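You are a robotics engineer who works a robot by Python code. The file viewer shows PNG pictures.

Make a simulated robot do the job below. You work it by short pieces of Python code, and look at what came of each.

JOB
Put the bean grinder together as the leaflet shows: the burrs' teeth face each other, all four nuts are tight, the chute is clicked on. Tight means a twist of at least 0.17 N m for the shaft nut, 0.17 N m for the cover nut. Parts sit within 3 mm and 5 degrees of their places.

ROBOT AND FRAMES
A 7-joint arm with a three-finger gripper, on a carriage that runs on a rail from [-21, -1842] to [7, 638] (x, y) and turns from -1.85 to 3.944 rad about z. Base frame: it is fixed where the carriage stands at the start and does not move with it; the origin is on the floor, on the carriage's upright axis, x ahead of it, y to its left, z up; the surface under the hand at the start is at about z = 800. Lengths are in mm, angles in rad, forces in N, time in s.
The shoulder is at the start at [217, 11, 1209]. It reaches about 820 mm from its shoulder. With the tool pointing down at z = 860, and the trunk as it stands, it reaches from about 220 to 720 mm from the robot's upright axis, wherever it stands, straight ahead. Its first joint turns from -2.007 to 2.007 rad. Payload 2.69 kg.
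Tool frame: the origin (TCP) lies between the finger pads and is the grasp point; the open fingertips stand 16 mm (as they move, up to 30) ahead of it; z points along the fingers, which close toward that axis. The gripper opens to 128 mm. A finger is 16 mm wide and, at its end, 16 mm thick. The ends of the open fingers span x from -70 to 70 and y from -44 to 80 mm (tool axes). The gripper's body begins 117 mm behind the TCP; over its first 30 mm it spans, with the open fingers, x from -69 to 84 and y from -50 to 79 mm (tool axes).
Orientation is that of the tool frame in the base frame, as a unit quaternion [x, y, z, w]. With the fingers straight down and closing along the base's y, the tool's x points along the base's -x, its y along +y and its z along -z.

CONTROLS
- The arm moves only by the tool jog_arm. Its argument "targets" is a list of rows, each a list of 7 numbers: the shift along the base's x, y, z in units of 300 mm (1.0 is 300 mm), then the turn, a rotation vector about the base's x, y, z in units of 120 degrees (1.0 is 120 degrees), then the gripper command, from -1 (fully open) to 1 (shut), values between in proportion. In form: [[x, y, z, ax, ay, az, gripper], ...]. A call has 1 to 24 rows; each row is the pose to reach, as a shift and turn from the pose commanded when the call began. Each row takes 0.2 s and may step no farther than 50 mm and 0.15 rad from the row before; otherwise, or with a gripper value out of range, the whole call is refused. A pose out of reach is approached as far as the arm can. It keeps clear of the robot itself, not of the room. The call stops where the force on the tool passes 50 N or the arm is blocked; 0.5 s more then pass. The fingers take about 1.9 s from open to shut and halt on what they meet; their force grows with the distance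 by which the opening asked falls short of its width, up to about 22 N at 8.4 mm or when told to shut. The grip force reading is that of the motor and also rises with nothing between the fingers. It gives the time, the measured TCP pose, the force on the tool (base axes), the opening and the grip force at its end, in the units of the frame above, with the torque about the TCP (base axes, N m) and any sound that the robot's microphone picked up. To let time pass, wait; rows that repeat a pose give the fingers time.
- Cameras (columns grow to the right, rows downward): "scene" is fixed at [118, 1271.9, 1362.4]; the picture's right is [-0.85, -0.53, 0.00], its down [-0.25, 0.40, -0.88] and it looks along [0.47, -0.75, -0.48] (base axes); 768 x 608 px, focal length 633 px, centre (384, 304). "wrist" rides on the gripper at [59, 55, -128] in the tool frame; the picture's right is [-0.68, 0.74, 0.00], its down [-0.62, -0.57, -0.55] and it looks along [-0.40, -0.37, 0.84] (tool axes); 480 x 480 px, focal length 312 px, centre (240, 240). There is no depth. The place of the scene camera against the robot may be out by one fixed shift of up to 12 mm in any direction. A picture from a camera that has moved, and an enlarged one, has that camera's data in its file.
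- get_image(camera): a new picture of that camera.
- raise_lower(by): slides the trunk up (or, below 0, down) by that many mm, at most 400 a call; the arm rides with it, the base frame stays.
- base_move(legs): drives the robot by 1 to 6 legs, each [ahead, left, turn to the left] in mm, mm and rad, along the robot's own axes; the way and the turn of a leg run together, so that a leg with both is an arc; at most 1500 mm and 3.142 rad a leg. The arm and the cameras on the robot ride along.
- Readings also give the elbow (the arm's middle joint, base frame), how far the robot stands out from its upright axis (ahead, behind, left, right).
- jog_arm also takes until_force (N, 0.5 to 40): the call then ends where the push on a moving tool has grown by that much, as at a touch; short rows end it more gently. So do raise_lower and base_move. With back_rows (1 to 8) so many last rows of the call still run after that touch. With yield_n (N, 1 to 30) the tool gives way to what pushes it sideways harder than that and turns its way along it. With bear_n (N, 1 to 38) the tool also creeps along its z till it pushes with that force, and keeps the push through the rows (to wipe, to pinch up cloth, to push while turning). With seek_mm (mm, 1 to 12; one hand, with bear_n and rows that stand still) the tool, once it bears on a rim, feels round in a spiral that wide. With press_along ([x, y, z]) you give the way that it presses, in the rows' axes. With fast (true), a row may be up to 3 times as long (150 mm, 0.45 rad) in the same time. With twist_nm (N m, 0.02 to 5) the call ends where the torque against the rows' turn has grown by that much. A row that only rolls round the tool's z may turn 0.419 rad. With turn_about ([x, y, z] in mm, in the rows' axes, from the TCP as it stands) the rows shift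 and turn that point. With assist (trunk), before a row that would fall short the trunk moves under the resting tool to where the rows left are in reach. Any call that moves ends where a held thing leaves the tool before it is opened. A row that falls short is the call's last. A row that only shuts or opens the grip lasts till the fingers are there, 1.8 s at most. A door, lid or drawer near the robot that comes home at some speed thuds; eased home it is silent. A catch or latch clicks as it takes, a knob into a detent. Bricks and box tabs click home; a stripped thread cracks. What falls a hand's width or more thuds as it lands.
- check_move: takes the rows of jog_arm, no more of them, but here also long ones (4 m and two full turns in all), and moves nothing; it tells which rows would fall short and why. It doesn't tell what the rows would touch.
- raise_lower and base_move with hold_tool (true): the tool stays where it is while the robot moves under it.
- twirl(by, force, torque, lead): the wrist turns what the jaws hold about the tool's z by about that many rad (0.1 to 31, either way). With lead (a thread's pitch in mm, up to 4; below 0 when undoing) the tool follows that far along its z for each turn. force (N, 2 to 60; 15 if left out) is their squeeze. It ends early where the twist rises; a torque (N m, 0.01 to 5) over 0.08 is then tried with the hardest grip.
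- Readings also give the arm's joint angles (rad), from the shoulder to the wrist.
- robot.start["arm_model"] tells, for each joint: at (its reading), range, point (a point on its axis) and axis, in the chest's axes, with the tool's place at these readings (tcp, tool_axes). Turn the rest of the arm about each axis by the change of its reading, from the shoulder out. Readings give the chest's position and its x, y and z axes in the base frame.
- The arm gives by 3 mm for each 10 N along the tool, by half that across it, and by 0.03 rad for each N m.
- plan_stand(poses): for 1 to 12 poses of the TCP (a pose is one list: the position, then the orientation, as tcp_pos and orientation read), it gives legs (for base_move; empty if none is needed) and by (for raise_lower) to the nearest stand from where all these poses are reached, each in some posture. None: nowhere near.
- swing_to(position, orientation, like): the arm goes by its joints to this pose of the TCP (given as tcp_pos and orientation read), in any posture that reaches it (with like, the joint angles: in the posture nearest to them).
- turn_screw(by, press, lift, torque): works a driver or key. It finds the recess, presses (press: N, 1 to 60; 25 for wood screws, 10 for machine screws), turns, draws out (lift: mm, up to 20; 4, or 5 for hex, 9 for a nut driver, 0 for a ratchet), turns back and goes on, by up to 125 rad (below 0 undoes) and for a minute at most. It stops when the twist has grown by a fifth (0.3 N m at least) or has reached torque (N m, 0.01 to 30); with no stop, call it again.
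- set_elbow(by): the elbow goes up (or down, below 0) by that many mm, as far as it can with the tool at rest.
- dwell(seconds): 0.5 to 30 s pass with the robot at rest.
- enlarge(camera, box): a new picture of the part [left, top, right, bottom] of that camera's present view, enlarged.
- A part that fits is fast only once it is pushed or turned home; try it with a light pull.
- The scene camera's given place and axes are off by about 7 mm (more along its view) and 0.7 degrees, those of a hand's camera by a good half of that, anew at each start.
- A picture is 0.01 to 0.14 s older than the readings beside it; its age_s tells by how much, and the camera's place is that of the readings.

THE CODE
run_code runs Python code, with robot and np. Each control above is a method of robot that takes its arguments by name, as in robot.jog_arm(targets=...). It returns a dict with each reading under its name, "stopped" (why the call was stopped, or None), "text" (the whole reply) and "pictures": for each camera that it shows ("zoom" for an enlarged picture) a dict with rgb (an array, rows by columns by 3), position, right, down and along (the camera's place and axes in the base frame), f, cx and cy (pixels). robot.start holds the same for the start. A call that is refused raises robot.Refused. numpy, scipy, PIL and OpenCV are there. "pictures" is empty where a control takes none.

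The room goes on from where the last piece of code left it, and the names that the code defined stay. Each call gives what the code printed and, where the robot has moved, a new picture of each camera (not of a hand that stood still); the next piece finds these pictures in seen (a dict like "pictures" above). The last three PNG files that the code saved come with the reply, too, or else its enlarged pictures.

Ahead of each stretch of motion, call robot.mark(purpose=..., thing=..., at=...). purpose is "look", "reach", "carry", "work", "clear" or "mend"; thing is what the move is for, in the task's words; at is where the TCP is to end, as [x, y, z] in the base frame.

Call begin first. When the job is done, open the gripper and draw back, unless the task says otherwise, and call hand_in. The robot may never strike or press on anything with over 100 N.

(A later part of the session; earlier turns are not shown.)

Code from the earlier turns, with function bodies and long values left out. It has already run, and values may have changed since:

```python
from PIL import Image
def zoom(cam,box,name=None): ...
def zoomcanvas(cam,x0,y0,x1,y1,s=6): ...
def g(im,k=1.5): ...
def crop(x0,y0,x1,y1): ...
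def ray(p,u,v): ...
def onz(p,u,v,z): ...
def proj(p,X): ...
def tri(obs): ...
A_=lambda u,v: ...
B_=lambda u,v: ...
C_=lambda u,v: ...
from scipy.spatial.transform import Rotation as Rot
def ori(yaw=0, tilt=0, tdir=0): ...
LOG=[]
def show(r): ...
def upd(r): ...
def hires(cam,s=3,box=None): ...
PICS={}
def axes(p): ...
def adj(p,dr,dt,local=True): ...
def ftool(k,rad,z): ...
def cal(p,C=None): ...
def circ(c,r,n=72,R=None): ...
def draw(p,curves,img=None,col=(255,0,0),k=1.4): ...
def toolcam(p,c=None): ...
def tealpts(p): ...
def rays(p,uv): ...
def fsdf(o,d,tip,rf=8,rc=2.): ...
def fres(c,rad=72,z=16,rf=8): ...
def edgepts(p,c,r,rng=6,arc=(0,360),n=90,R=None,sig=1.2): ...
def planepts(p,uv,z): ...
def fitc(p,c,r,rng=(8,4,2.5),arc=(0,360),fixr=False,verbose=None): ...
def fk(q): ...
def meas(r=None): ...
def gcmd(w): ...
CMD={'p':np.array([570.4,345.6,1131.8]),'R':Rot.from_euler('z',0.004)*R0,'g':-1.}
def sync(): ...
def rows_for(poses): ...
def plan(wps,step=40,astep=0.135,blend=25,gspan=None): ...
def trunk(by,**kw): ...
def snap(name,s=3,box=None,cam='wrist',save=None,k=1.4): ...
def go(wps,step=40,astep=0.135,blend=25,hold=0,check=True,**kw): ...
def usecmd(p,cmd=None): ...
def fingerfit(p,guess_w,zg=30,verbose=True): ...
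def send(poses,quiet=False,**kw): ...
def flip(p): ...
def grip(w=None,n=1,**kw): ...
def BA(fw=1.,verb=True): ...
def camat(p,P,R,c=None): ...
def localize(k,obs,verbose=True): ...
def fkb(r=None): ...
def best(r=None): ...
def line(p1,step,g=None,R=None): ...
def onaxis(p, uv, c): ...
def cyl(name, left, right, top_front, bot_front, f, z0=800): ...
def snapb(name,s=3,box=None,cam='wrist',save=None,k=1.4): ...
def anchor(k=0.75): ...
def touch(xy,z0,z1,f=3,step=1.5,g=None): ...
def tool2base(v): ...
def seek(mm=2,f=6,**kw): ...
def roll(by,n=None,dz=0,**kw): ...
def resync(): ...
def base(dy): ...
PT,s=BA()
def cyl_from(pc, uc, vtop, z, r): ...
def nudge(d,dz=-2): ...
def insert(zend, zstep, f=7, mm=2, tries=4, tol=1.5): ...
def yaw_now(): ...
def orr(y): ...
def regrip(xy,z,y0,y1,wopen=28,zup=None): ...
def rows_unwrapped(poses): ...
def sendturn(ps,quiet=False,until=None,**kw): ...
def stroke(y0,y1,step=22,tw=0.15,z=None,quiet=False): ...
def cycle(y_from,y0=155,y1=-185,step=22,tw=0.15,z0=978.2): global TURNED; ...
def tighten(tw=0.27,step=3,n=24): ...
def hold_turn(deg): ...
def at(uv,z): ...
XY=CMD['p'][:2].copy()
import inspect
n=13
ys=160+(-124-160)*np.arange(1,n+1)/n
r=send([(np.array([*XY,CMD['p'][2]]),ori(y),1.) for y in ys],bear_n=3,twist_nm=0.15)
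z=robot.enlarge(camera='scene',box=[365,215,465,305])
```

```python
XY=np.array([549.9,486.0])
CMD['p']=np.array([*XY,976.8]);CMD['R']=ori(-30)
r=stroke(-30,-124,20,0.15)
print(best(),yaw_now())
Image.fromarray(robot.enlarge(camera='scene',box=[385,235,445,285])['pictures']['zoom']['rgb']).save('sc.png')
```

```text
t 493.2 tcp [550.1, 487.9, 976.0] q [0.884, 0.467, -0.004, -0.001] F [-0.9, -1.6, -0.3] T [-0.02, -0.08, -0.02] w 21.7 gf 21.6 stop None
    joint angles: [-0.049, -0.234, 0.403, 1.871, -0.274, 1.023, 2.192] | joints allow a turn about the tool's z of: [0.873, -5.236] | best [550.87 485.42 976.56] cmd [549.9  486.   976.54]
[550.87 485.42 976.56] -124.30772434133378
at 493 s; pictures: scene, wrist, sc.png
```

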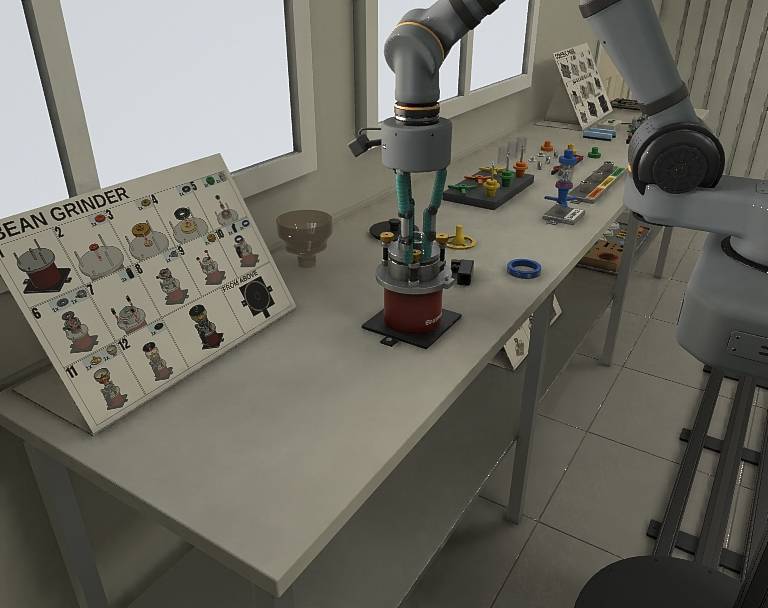

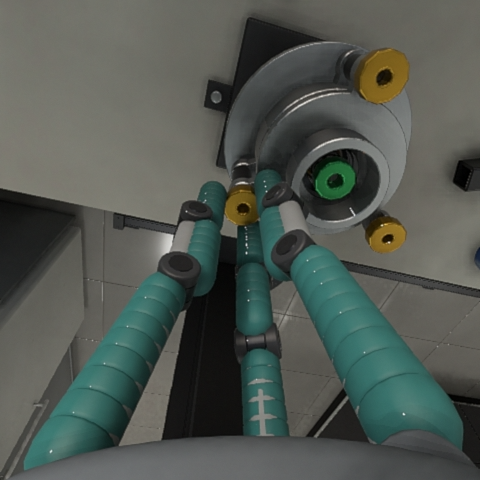

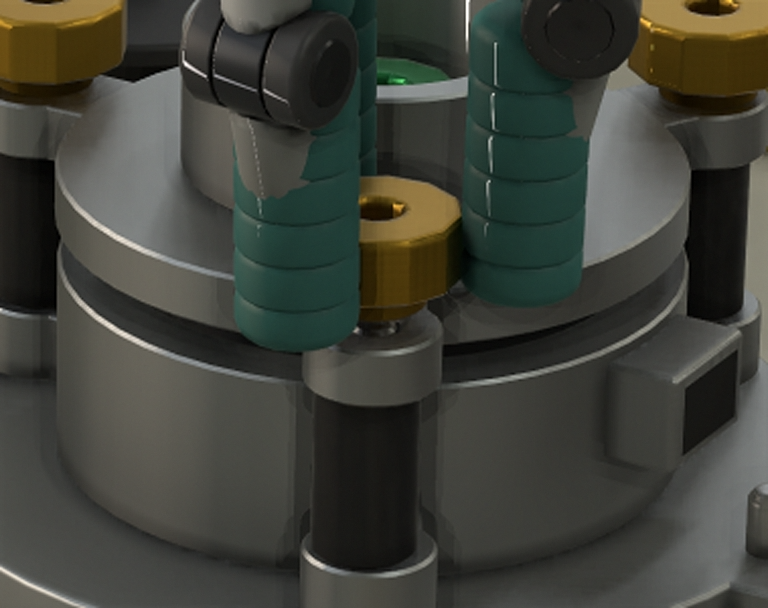

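```python
TURNED=284;XY=np.array([550.1,485.8])
CMD['p']=np.array([*XY,976.5]);CMD['R']=ori(-124)
r=cycle(-124,162,-178,z0=977.6)
print(TURNED)
```

```text
open at [551.07 485.92 976.41] F gripped [-1.3, -1.8, 0.2] end F [-0.9, -2.8, 1.0] T [-0.05, -0.01, -0.04] w 21.6 yaw -269.4 z 976.2 stopped in row 5: the torque grew by the amount asked; the commanded pose is now the measured one
284
at 500 s; pictures: scene, wrist
```

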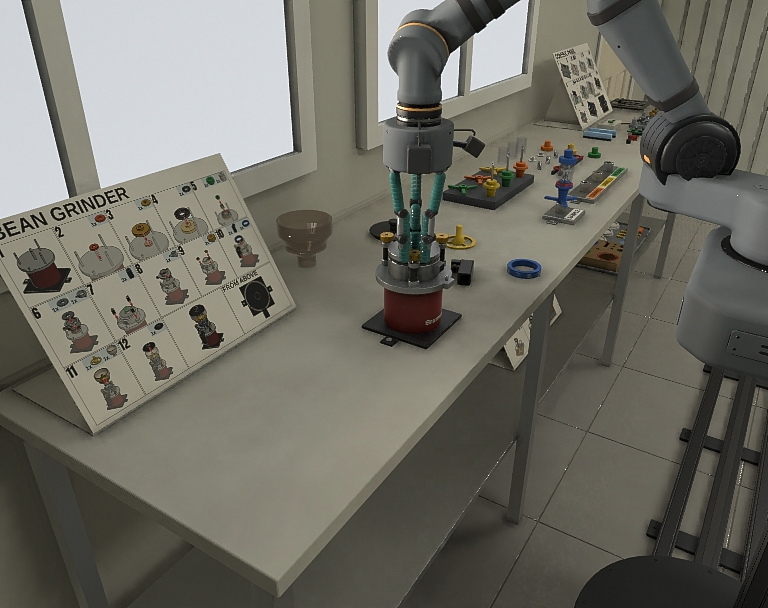

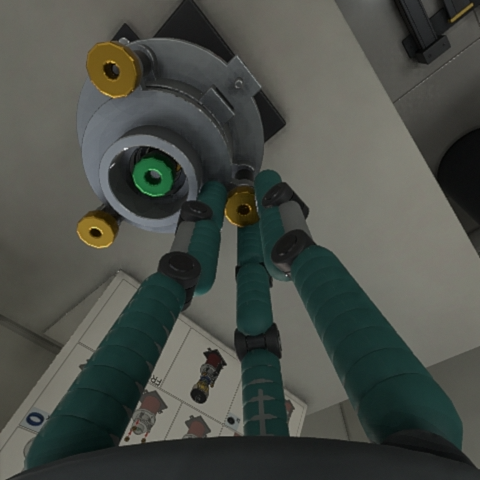

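```python
TURNED=284+162-90.6
XY=np.array([549.8,486.2])
CMD['p']=np.array([*XY,976.3]);CMD['R']=ori(90.6)
r=stroke(90.6,-178,21,0.35)
print(best(),yaw_now())
if not r['stopped']:TURNED+=90.6+178
print(TURNED)
```

```text
t 503.2 tcp [550.4, 487.5, 974.1] q [1.0, 0.018, 0.004, -0.004] F [1.8, -2.3, 0.0] T [-0.02, 0.03, 0.03] w 21.9 gf 21.9 stop None
    joint angles: [-0.321, 0.166, 0.387, 1.904, -0.253, 0.984, 3.007] | joints allow a turn about the tool's z of: [0.0, -6.283] | best [551.04 485.4  974.89] cmd [549.8  486.2  975.55]
[551.04 485.4  974.89] -177.93574297855503
624.0
at 503 s; pictures: scene, wrist
```

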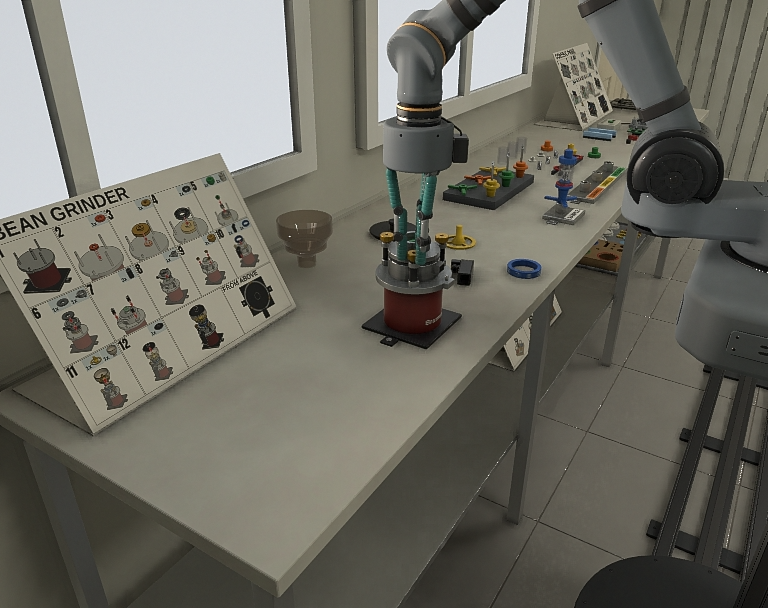

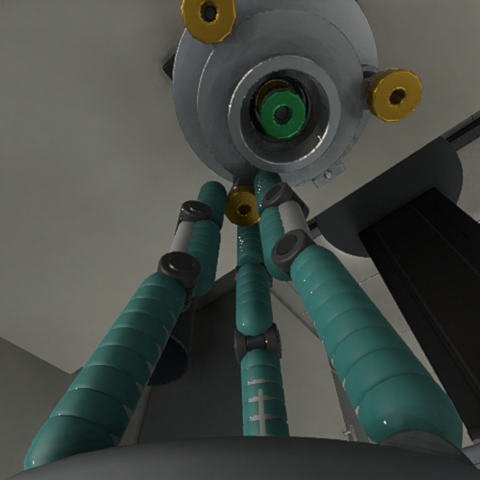

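```python
for i in range(2):
    r=cycle(-178,162,-178,tw=0.35,z0=977.8)
    print(TURNED)
    if r['stopped']:break
Image.fromarray(robot.enlarge(camera='scene',box=[385,235,445,285])['pictures']['zoom']['rgb']).save('sc.png')
```

```text
open at [550.48 484.29 976.41] F gripped [-2.7, 0.2, 0.6] end F [0.2, 0.3, 0.0] T [-0.05, -0.02, 0.0] w 21.8 yaw -178.1 z 974.2 None
964.0
open at [550.13 485.42 976.27] F gripped [0.4, 0.4, -0.5] end F [0.3, 0.8, 3.0] T [0.0, -0.02, 0.03] w 21.8 yaw -178.4 z 974.5 None
1304.0
at 522 s; pictures: scene, wrist, sc.png
```

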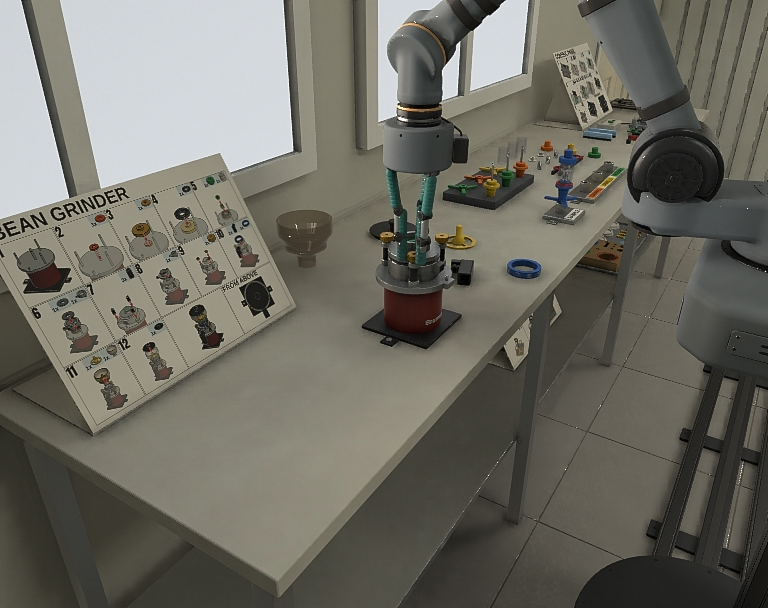

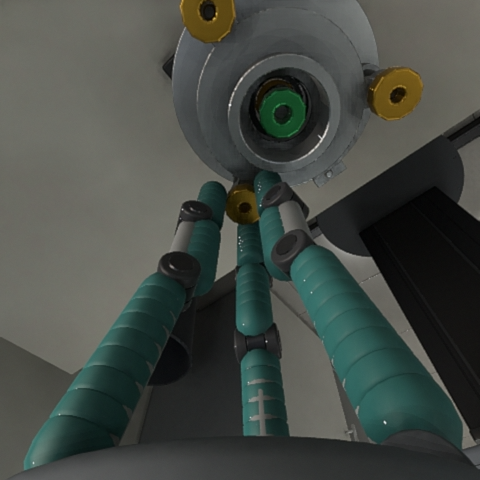

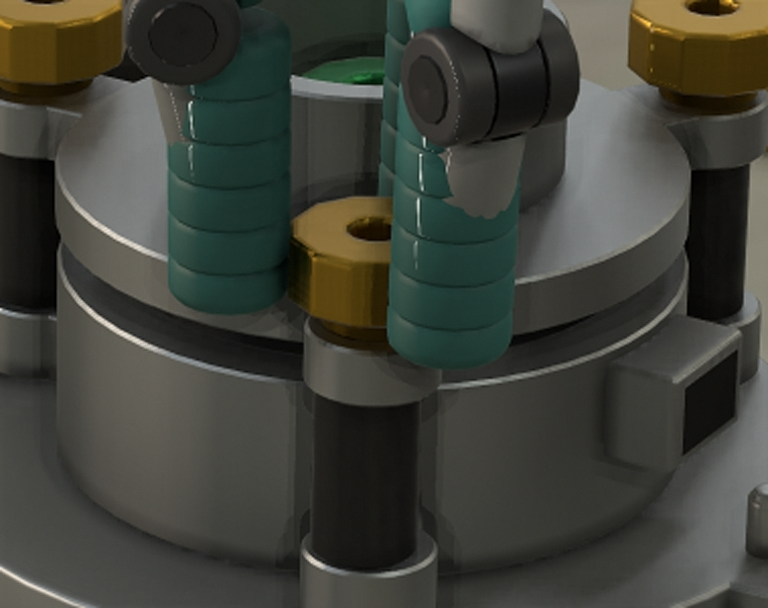

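```python
r=cycle(-178,55,-48,step=21,tw=0.35,z0=977.8)
if not r['stopped']:
    r=stroke(-48,-136,8,0.22)
print(TURNED,yaw_now(),best())
```

```text
open at [550.01 484.88 972.88] F gripped [0.2, 0.8, 0.7] end F [-0.7, -2.6, -0.4] T [-0.03, -0.02, 0.04] w 21.9 yaw -48.2 z 972.0 None
t 530.3 tcp [549.2, 486.8, 972.0] q [0.788, 0.615, -0.003, -0.004] F [0.0, -0.9, -0.1] T [-0.06, 0.05, -0.14] w 21.9 gf 22.0 stop stopped in row 8: the torque grew by the amount asked; the commanded pose is now the measured one
    joint angles: [-0.164, -0.063, 0.401, 1.897, -0.26, 0.993, 1.789] | joints allow a turn about the tool's z of: [1.396, -4.887] | best [549.82 484.39 972.56] cmd [549.82 484.39 972.56]
1407.0 -104.05894160658778 [549.82 484.39 972.56]
at 530 s; pictures: scene, wrist
```

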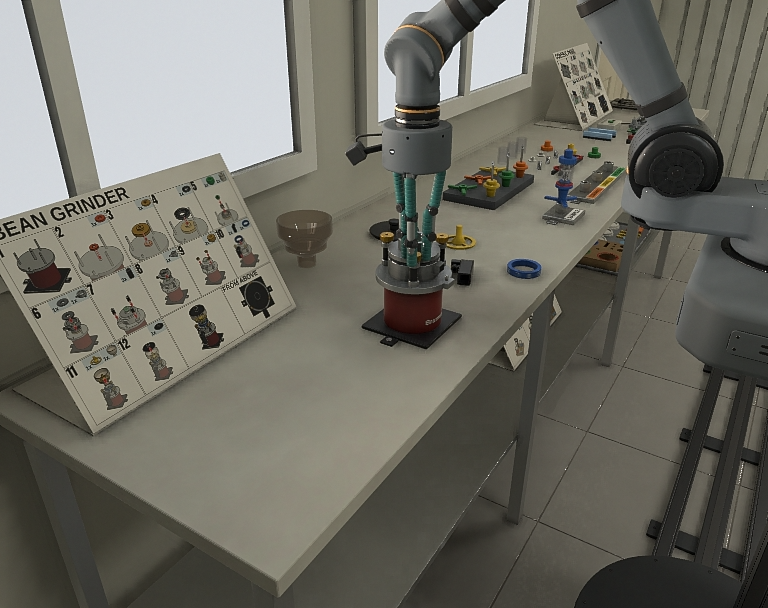

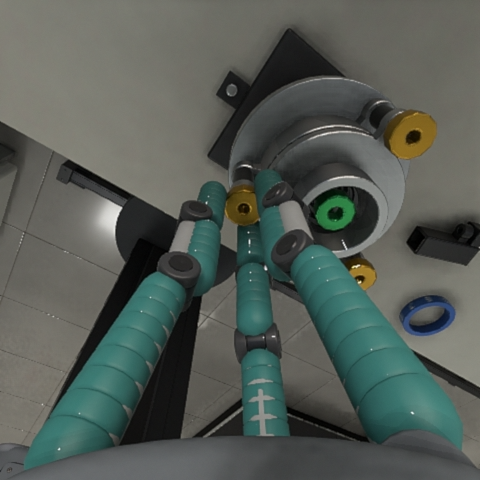

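```python
r=hold_turn(13)
```

```text
t 531.0 tcp [549.0, 487.0, 972.0] q [0.849, 0.528, -0.001, -0.003] F [0.3, -0.6, 0.0] T [-0.01, -0.01, 0.26] w 21.9 gf 21.9 stop None
    mean force: [-0.3, -0.42, -0.2] | joint angles: [-0.194, -0.019, 0.398, 1.902, -0.257, 0.988, 1.988] | joints allow a turn about the tool's z of: [1.047, -5.061] | best [549.6  484.56 972.57] cmd [549.82 484.39 972.56]
yaw -116.24410783183839
at 531 s; pictures: scene, wrist
```

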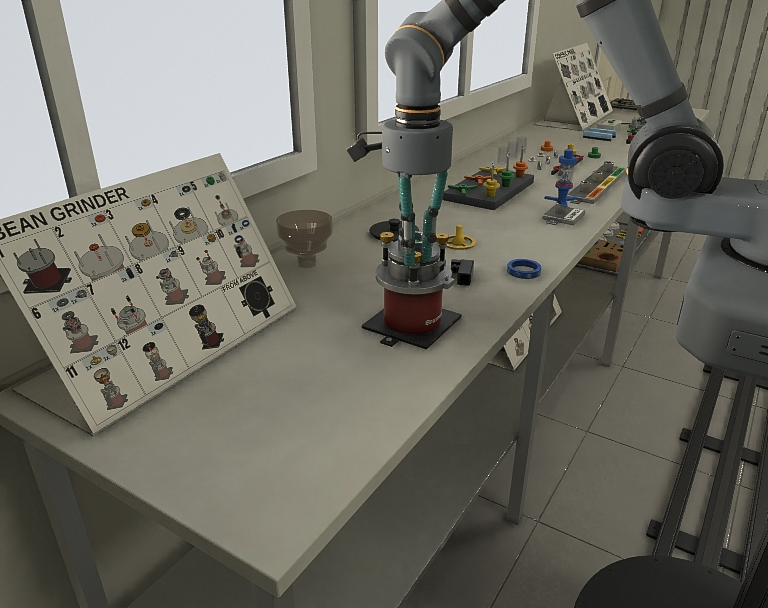

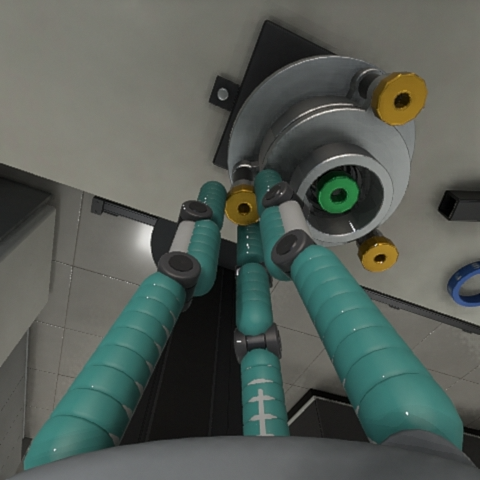

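```python
print(list(PICS.keys()))
ims=[]
for b in [(215,215,275,280),(85,355,145,420),(130,330,190,395),(175,295,235,360),(228,265,288,330)]:
    ims.append(robot.enlarge(camera='scene',box=list(b))['pictures']['zoom']['rgb'])
print([i.shape for i in ims])
Image.fromarray(np.hstack([g(ims[0],1.5),g(ims[4],1.5)])).save('a.png')
Image.fromarray(np.hstack([g(i,1.5) for i in ims[1:4]])).save('b.png')
Image.fromarray(g(robot.enlarge(camera='scene',box=[430,245,500,300])['pictures']['zoom']['rgb'],1.8)).save('c.png')
```

```text
['w0', 's0', 'sf0', 'w1', 'sf1', 'S', 'z2', 'w2', 'w3', 's3', 'w4', 's4', 'w5', 'w6', 's6', 'w7', 'w7z', 's7', 's8', 'w8z', 'w9', 'w10', 's10', 'w11', 'w12', 'w13', 's13', 's14', 'w14', 's15', 'w16', 's16', 'w17', 's17', 'w18', 's18', 'w19', 's19', 'w20', 's20', 'w21', 's21', 'w22', 'w23', 'w24', 's24', 'w25', 's25', 'w26', 'w26f', 's26', 'w27', 'w28', 's28', 'w29', 's29', 'w30', 's30', 'w31', 's31', 'ch1', 'w32', 's32', 'w33', 's33', 'ch2', 'w34', 's34', 'w35', 's35', 'w36', 's36', 'w37', 'w38', 's38', 'ch3', 'w39', 's39', 'w40', 's40', 'w41', 's42', 'w42', 'w43', 's43', 'ch4', 'w44', 's44', 'w44f', 'w45', 's46', 'n_a', 'n_b', 'w47', 's47', 'hop1', 'w48', 's48', 'w49', 's49', 'w50', 's50', 'w50f', 'w51f', 'n3a']
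[(608, 768, 3), (608, 768, 3), (608, 768, 3), (608, 768, 3), (608, 768, 3)]
at 531 s; pictures: a.png, c.png
```

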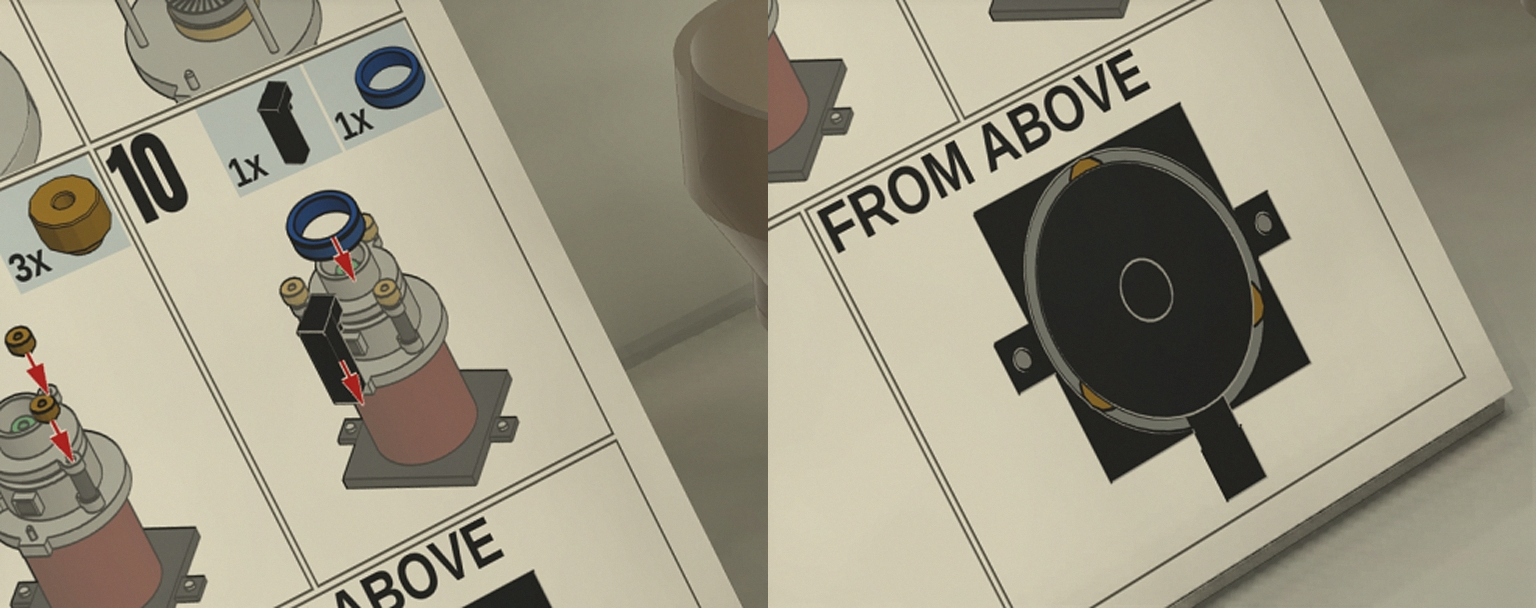

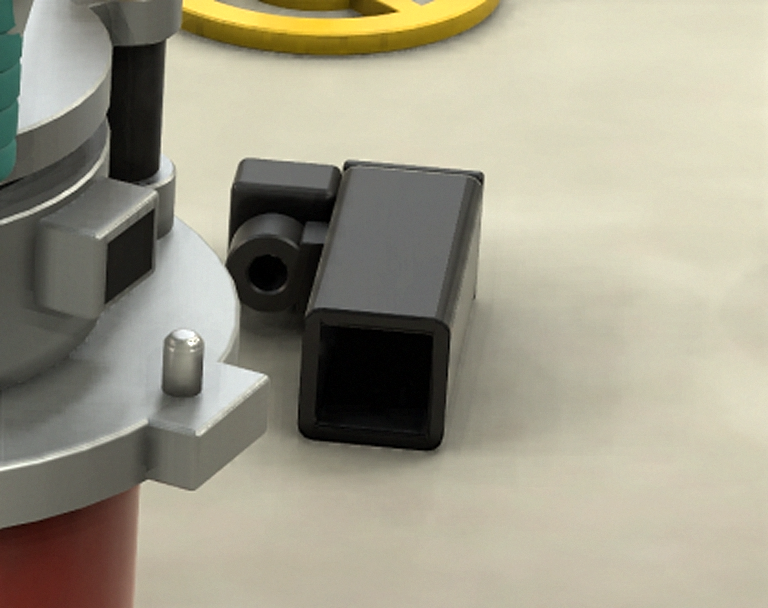

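View b.png

```text
The path b.png is not an absolute path, it should start with `/`. Maybe you meant /b.png?
```

```python
for k in ['ch1','ch2','ch3','ch4','w33','w37','w38','w17','w2']:
    p=cal(PICS[k]);print(k,p['rgb'].shape,np.round(p['position']),np.round(p['along'],2),round(p['f']),np.round(proj(p,np.array([575,220,812.]))))
def crop(k,P,h,scale=1,gam=2.2,size=600):
    p=cal(PICS[k]);u,v=np.ravel(proj(p,np.array(P,float)));d=np.linalg.norm(np.array(P)-p['position']);hp=h*p['f']/((np.array(P)-p['position'])@p['along'])
    import cv2
    s=size/(2*hp);M=np.array([[s,0,size/2-s*u],[0,s,size/2-s*v]])
    im=cv2.warpAffine(p['rgb'],M,(size,size),flags=cv2.INTER_CUBIC)
    q=dict(p);q['rgb']=im;q['f']=p['f']*s;q['cx']=s*(p['cx']-u)+size/2;q['cy']=s*(p['cy']-v)+size/2
    return q
Q={k:crop(k,[575,220,812],55) for k in ['ch1','ch2','ch3','ch4','w33','w37','w38','w17','w2']}
ks=list(Q)
Image.fromarray(np.vstack([np.hstack([g(Q[k]['rgb'],2.2) for k in ks[i*3:i*3+3]]) for i in range(3)])).save('a.png')
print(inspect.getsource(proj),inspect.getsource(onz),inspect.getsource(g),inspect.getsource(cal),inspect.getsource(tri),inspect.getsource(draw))
```

```text
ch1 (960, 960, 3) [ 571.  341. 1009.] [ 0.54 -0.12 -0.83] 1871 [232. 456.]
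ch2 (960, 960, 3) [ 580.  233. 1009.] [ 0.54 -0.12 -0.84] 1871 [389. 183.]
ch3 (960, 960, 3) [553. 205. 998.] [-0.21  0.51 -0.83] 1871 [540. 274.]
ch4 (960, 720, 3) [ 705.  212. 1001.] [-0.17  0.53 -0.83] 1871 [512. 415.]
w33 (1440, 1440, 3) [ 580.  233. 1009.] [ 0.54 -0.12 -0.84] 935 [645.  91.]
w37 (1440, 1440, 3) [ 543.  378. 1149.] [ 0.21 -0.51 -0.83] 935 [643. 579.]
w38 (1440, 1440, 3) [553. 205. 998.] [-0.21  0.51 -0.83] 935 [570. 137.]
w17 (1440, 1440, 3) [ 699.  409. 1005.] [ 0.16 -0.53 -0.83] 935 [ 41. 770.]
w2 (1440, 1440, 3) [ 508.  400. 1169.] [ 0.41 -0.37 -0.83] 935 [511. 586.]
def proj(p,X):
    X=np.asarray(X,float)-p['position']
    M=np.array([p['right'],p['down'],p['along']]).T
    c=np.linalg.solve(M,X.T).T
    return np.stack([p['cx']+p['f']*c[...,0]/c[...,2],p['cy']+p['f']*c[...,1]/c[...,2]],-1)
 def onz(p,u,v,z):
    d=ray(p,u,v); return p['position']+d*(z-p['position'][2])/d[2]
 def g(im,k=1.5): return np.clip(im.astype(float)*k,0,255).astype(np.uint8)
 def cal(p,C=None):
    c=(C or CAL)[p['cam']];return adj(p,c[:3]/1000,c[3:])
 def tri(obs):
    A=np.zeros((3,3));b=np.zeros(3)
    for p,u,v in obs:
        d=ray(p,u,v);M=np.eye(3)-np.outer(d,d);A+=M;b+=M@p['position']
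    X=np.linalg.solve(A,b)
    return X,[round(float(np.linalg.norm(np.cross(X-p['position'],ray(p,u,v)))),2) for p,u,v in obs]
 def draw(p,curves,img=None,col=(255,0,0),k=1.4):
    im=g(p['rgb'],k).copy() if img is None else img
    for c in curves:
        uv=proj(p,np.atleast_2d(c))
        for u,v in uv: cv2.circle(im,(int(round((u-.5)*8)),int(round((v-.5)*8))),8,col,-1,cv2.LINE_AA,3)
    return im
at 531 s; pictures: a.png
```

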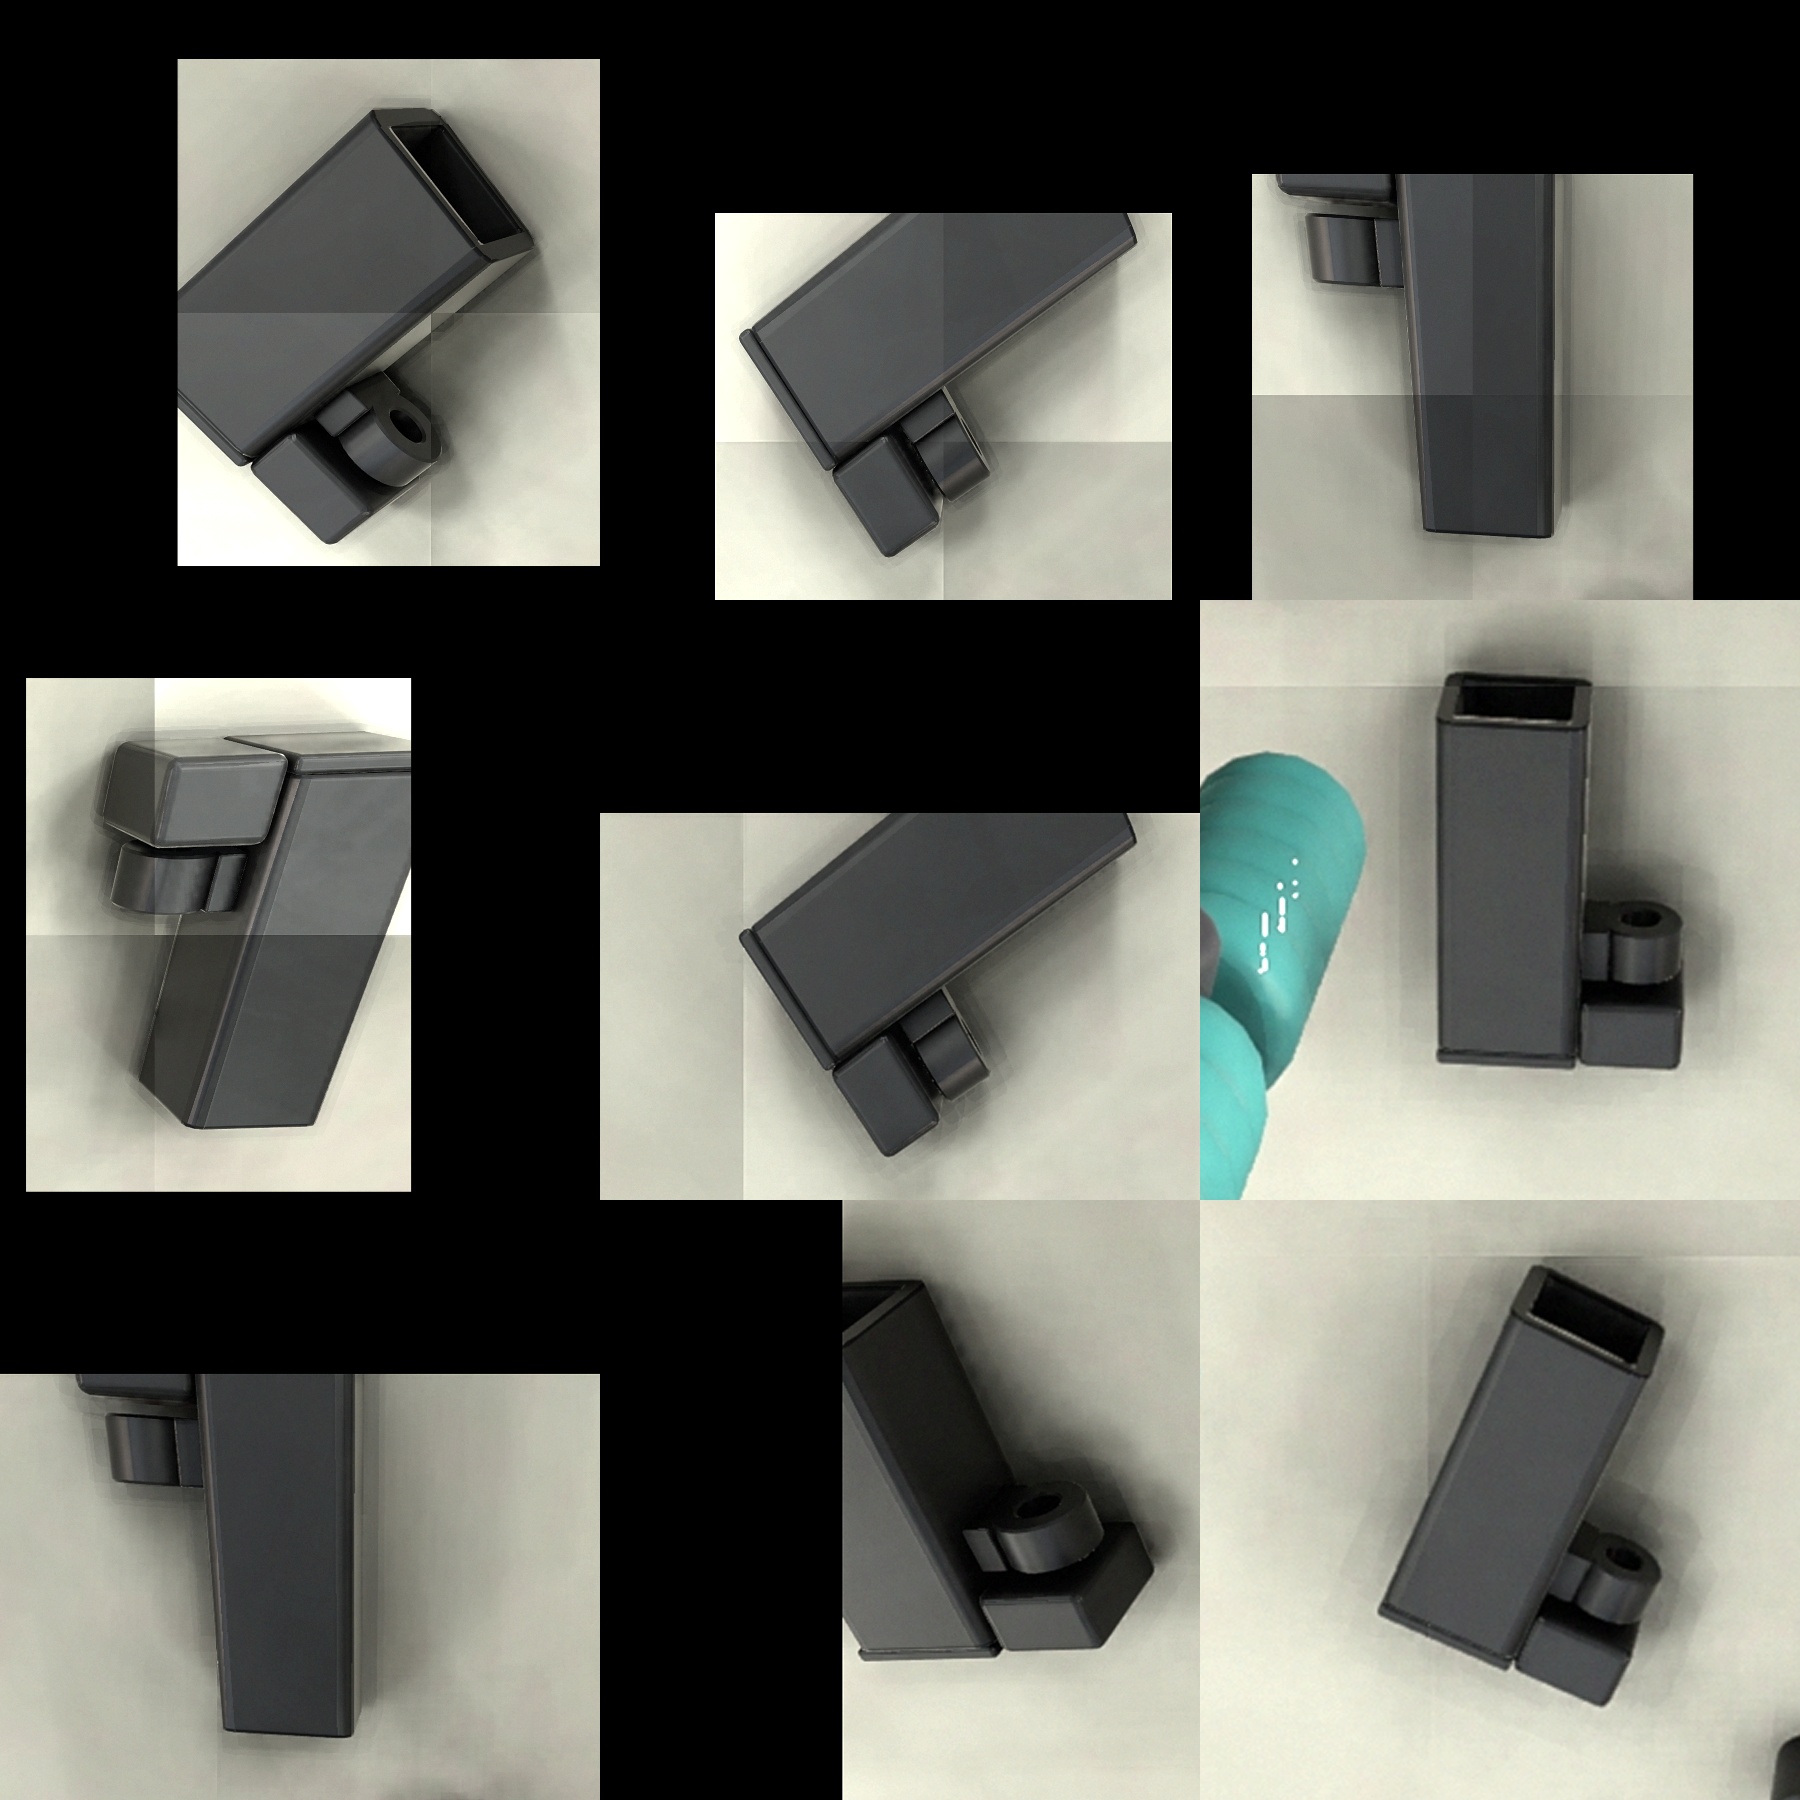

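```python
def T_(obs):
    X,e=tri([(Q[k],u%600,v%600) for k,u,v in obs]);return X,e
pts={'hole':[('ch1',407,427),('w37',1640,916),('w2',1625,1558),('w17',1039,1507)],
'oTm':[('ch1',373,110),('w37',1436,722),('w2',1510,1314),('ch3',1553,537),('ch4',315,1126)],
'oTp':[('ch1',490,260),('w37',1590,725),('w2',1650,1376),('ch3',1424,531),('ch2',1137,242),('ch4',190,1129)],
'capm':[('ch2',738,337),('w37',1437,1063),('w2',1377,1613),('w17',860,1661)],
'capp':[('ch2',829,472),('w37',1577,1068),('w2',1508,1671),('w17',998,1657),('ch1',243,467)],
'hoodT':[('ch1',330,546),('ch2',888,558),('w37',1680,1069),('w2',1607,1707),('w17',1102,1649)],
'hoodB':[('ch1',370,510),('ch2',941,521),('w37',1683,1008),('w2',1633,1656),('w17',1083,1598)]}
CP={}
for k,v in pts.items():
    CP[k],e=T_(v);print(k,CP[k],e)
ax=(CP['capm']+CP['capp'])/2-(CP['oTm']+CP['oTp'])/2;print(ax,np.linalg.norm(ax),np.degrees(np.arctan2(-ax[1],-ax[0])))
print(np.linalg.norm(CP['oTm']-CP['oTp']),np.linalg.norm(CP['capm']-CP['capp']))
import os;print(os.getcwd())
Image.fromarray(np.hstack([g(i,1.5) for i in ims[1:4]])).save('b2.png')
```

```text
hole [599.51 227.55 812.42] [0.6, 0.38, 1.36, 0.87]
oTm [552.14 253.41 824.03] [0.7, 1.38, 0.9, 0.61, 1.22]
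oTp [575.77 262.05 823.83] [0.33, 1.0, 1.28, 0.39, 0.61, 0.79]
capm [573.74 191.78 825.59] [0.64, 0.99, 1.66, 0.46]
capp [598.01 200.62 825.21] [0.4, 0.94, 1.54, 0.79, 0.75]
hoodT [615.85 207.32 823.99] [0.64, 0.05, 1.03, 1.59, 0.88]
hoodB [611.64 218.72 823.2 ] [0.4, 0.48, 0.83, 1.43, 1.34]
[ 21.92 -61.53   1.47] 65.33669903501605 109.60667917536729
25.160746606517954 25.831389487572594
/workdir/runs/start0
at 531 s; pictures: none, as the robot has not moved
```

```python
print(robot.start['arm_model'])
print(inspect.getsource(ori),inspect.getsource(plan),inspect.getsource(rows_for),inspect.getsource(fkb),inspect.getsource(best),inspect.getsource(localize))
h=np.radians(19.7)
RC0=Rot.from_matrix(np.array([[np.cos(h),np.sin(h),0],[0,0,1],[np.sin(h),-np.cos(h),0]]).T)
HC0=np.array([599.5,227.55,812.5])
def chute_wire():
    L=[]
    def box(x0,x1,y0,y1,z0,z1):
        import itertools
        V=np.array(list(itertools.product((x0,x1),(y0,y1),(z0,z1))))
        for i in range(8):
            for j in range(i):
                if (V[i]!=V[j]).sum()==1: L.append(np.linspace(V[i],V[j],max(3,int(np.linalg.norm(V[i]-V[j])/1.2))))
    box(-36,-10.7,-12.5,12.5,-40.4,25);box(-10.7,8.5,-11.5,11.5,12.4,24.6)
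    t=np.linspace(0,2*np.pi,36)
    for r_,z_ in((3.4,0),(7.5,0),(7.5,10)):L.append(np.c_[r_*np.cos(t),r_*np.sin(t),0*t+z_])
    return np.vstack(L)
W=chute_wire()
Wb=HC0+RC0.apply(W)
Image.fromarray(np.vstack([np.hstack([draw(Q[k],[Wb],k=2.2) for k in row]) for row in (['ch1','ch2','ch3'],['ch4','w37','w2'])])).save('a.png')
```

```text
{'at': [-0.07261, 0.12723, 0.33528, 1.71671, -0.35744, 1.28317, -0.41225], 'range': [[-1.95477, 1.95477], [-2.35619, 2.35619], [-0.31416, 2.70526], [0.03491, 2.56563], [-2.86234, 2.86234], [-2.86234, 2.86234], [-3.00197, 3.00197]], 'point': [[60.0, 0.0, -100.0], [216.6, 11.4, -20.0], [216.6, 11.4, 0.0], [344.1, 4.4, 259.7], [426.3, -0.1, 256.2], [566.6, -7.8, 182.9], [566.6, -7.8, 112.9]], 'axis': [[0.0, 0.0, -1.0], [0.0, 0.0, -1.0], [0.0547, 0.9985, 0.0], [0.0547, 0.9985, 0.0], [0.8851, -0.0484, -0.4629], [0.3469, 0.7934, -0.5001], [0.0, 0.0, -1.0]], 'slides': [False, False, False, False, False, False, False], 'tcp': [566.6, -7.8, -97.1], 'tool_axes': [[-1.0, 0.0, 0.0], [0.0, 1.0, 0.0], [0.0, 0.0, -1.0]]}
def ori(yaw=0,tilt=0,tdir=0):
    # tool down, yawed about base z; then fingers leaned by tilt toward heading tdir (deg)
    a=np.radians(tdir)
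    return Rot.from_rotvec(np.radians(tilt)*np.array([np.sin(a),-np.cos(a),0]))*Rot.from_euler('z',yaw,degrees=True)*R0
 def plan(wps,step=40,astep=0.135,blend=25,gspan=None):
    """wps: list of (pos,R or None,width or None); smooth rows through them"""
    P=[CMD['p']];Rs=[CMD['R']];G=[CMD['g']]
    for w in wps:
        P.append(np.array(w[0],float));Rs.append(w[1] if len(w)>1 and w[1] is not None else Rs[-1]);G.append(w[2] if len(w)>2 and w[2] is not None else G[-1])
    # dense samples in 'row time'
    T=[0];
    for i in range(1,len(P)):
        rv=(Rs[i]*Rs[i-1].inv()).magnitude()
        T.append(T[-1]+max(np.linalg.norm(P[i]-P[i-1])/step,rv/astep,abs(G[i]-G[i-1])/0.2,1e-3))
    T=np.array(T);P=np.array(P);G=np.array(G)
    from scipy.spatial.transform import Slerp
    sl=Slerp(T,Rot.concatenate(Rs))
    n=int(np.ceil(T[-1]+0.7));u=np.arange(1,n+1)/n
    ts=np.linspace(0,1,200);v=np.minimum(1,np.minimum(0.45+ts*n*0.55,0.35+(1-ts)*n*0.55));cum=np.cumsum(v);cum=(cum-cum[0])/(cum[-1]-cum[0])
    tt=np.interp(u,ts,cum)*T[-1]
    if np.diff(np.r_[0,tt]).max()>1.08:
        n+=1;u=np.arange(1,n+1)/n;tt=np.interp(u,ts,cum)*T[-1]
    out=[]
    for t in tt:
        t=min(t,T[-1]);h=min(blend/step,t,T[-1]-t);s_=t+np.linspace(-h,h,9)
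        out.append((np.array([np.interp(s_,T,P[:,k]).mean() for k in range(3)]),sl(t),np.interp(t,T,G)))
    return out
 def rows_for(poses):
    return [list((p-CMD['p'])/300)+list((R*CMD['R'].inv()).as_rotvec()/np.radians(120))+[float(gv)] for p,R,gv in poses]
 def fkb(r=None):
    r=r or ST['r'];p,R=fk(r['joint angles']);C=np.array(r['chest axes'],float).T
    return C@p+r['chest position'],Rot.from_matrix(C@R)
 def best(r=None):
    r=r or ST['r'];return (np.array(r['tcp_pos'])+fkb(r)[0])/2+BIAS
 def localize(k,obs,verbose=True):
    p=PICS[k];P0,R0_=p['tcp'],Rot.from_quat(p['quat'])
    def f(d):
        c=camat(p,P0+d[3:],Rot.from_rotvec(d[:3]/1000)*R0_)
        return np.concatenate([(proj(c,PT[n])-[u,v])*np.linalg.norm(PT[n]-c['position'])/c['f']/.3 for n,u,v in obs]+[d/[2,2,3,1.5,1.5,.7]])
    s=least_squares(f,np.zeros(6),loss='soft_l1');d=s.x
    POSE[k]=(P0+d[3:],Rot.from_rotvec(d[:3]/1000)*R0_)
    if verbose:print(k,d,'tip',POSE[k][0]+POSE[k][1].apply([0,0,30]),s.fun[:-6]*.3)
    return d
at 531 s; pictures: a.png
```

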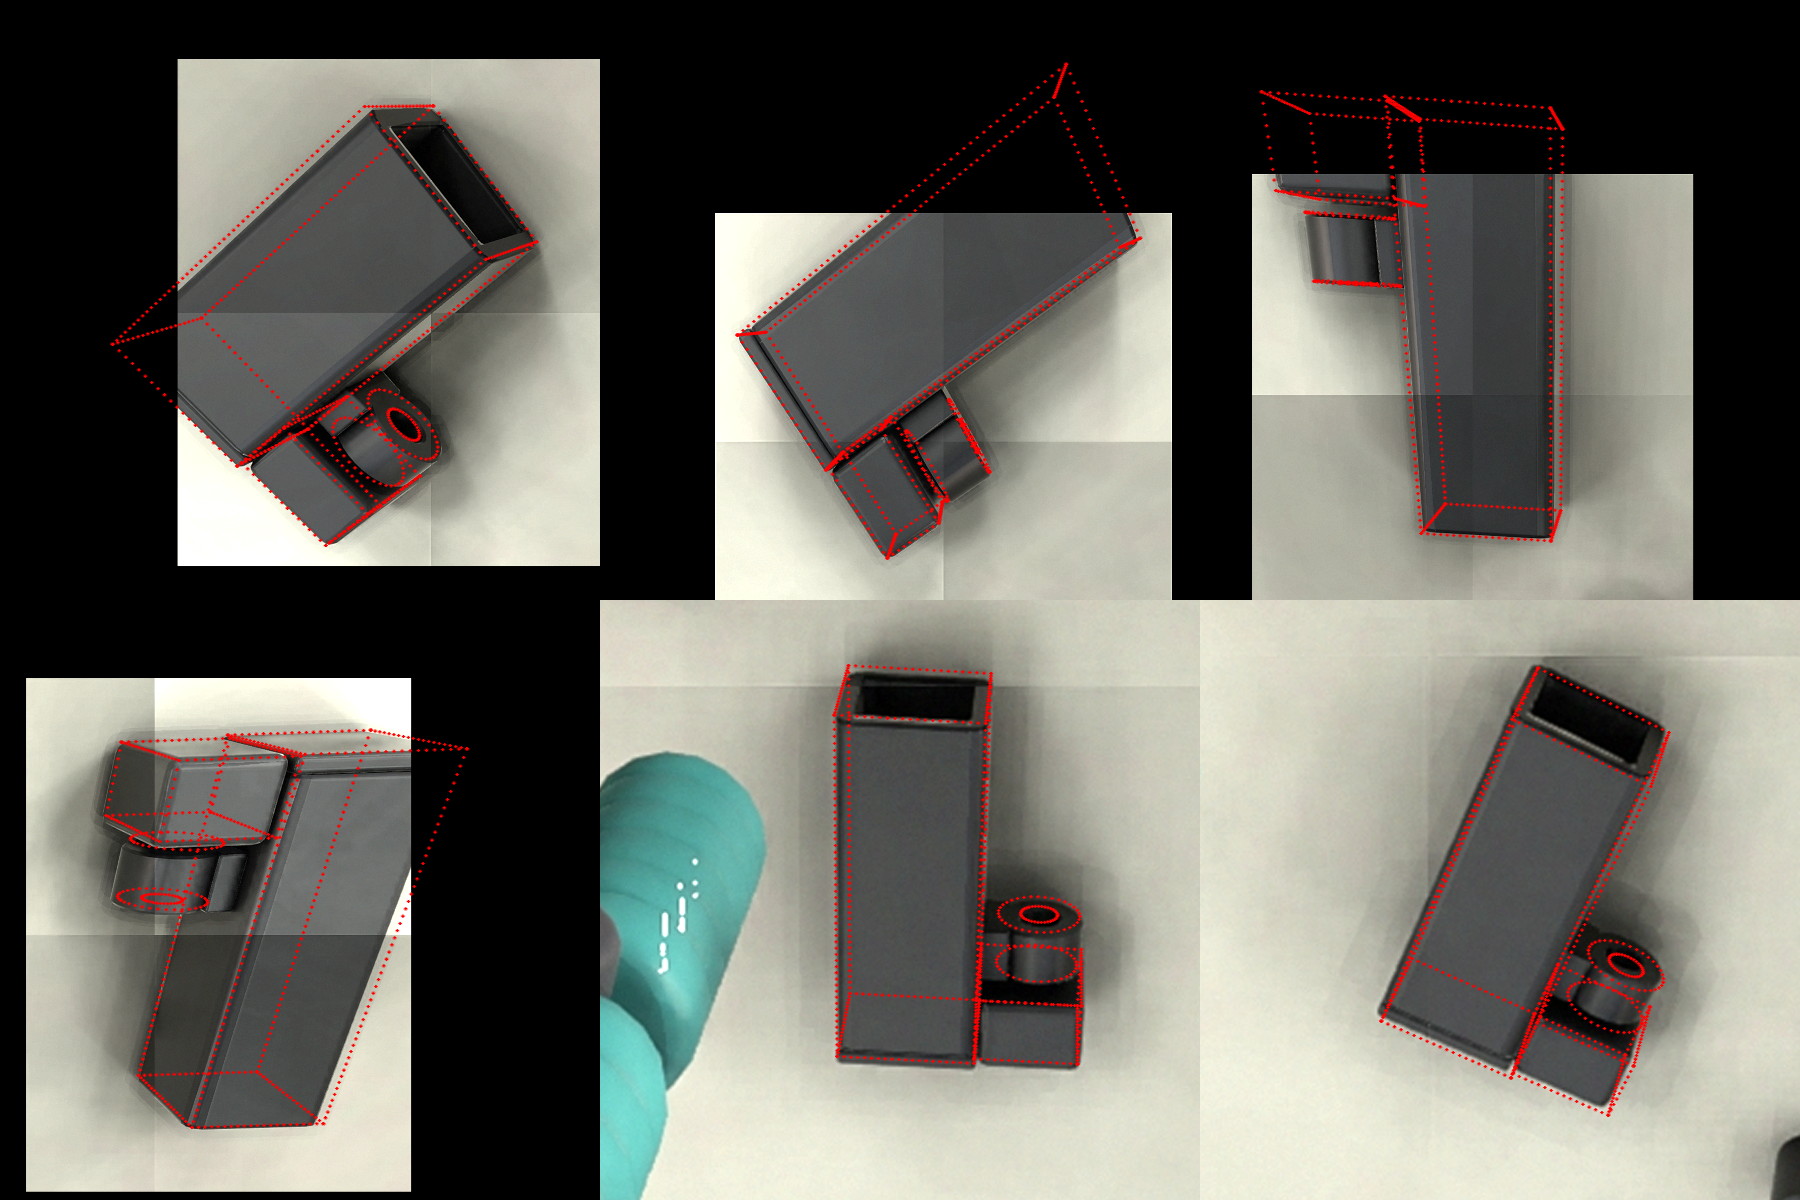

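```python
PIN=np.array([513.6,440.0,900.])
RC1=Rot.from_euler('z',-1,degrees=True)
def chute_poses(yaw,Xp=-20):
    Rp=ori(yaw);tc=np.array([Xp-23.5,829.9-812.5,-7.7])
    Pp=HC0+RC0.apply(tc);R1=RC1*RC0.inv()*Rp;P1=PIN+RC1.apply(tc)
    return Pp,Rp,P1,R1
for yaw in (-130.3,109.7):
    Pp,Rp,P1,R1=chute_poses(yaw)
    print(yaw,Pp,P1,R1.as_matrix(),'cam',P1+R1.apply([59,55,-128]))
    seq=[(CMD['p']+[0,0,30],CMD['R'],0),(np.array([*Pp[:2],1000]),ori(yaw if yaw<0 else -10),0),(Pp,Rp,0),(Pp+[0,0,80],Rp,0),(P1+[-60,-60,60],(Rot.concatenate([Rp,R1]).mean()),0),(P1+[-30,0,12],R1,0),(P1,R1,0)]
    print(robot.check_move(targets=[[float(x) for x in row] for row in rows_for(seq)])['text'])
    print(robot.plan_stand(poses=[[*map(float,Pp),*map(float,Rp.as_quat())],[*map(float,P1),*map(float,R1.as_quat())]])['text'])
print(PT)
```

```text
-130.3 [555.95 220.14 829.9 ] [470.41 458.16 892.3 ] [[ 0.87  0.5  -0.02]
 [-0.02 -0.01 -1.  ]
 [-0.5   0.87 -0.  ]] cam [551.23 584.77 910.43]
every row is in reach
legs: []
by: -100.0
109.7 [555.95 220.14 829.9 ] [470.41 458.16 892.3 ] [[ 0.   -1.   -0.02]
 [ 0.    0.02 -1.  ]
 [ 1.    0.    0.  ]] cam [417.65 587.1  951.3 ]
would fall short: row 3, 4, 5, 6, 7 (row 3: joint 4, 7 at its end (1 is at the shoulder); short by 7.0 mm and 0.157 rad; another posture of the arm reaches the last pose; with assist the robot looks for a place from which the rows are in reach)
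legs: []
by: -100.0
{'gnut': array([467.8 , 298.6 , 813.82]), 'nut1': array([518.76, 277.1 , 813.65]), 'sp2': array([658.83, 216.43, 824.18]), 'auger': array([725.41, 332.01, 820.03]), 'nut2': array([778.97, 379.42, 813.22]), 'guard': array([664.83,  70.83, 841.96]), 'lid': array([817.63,  97.5 , 828.83]), 'shaft': array([574.89, 439.75, 944.94]), 'lug': array([650.06, 568.77, 809.45]), 'st240': array([548.03, 394.65, 947.02]), 'st240b': array([548.97, 394.23, 899.66]), 'st0b': array([628.06, 438.84, 899.9 ]), 'pin': array([513.58, 440.04, 907.95]), 'gw': array([ 791.4 , -210.98,  837.35]), 'ow': array([ 790.15, -310.77,  837.55]), 'ys': array([ 710.76, -209.02,  914.8 ]), 'gs': array([ 709.14, -307.32,  915.62]), 'sp3': array([651.21, 330.1 , 824.17]), 'nut3': array([674.49, 291.77, 813.4 ]), 'washer': array([463.69, 414.29, 805.31]), 'st0': array([627.82, 439.12, 946.58]), 'st120': array([549.63, 485.35, 946.33]), 'st120b': array([549.37, 485.91, 899.73]), 'screw': array([576.14, 515.91, 806.98]), 'sp1': array([553.47, 561.17, 823.48]), 'c2': array([609.58, 779.36, 807.62]), 'c3': array([701.35, 788.7 , 806.92])}
at 531 s; pictures: scene, wrist
```

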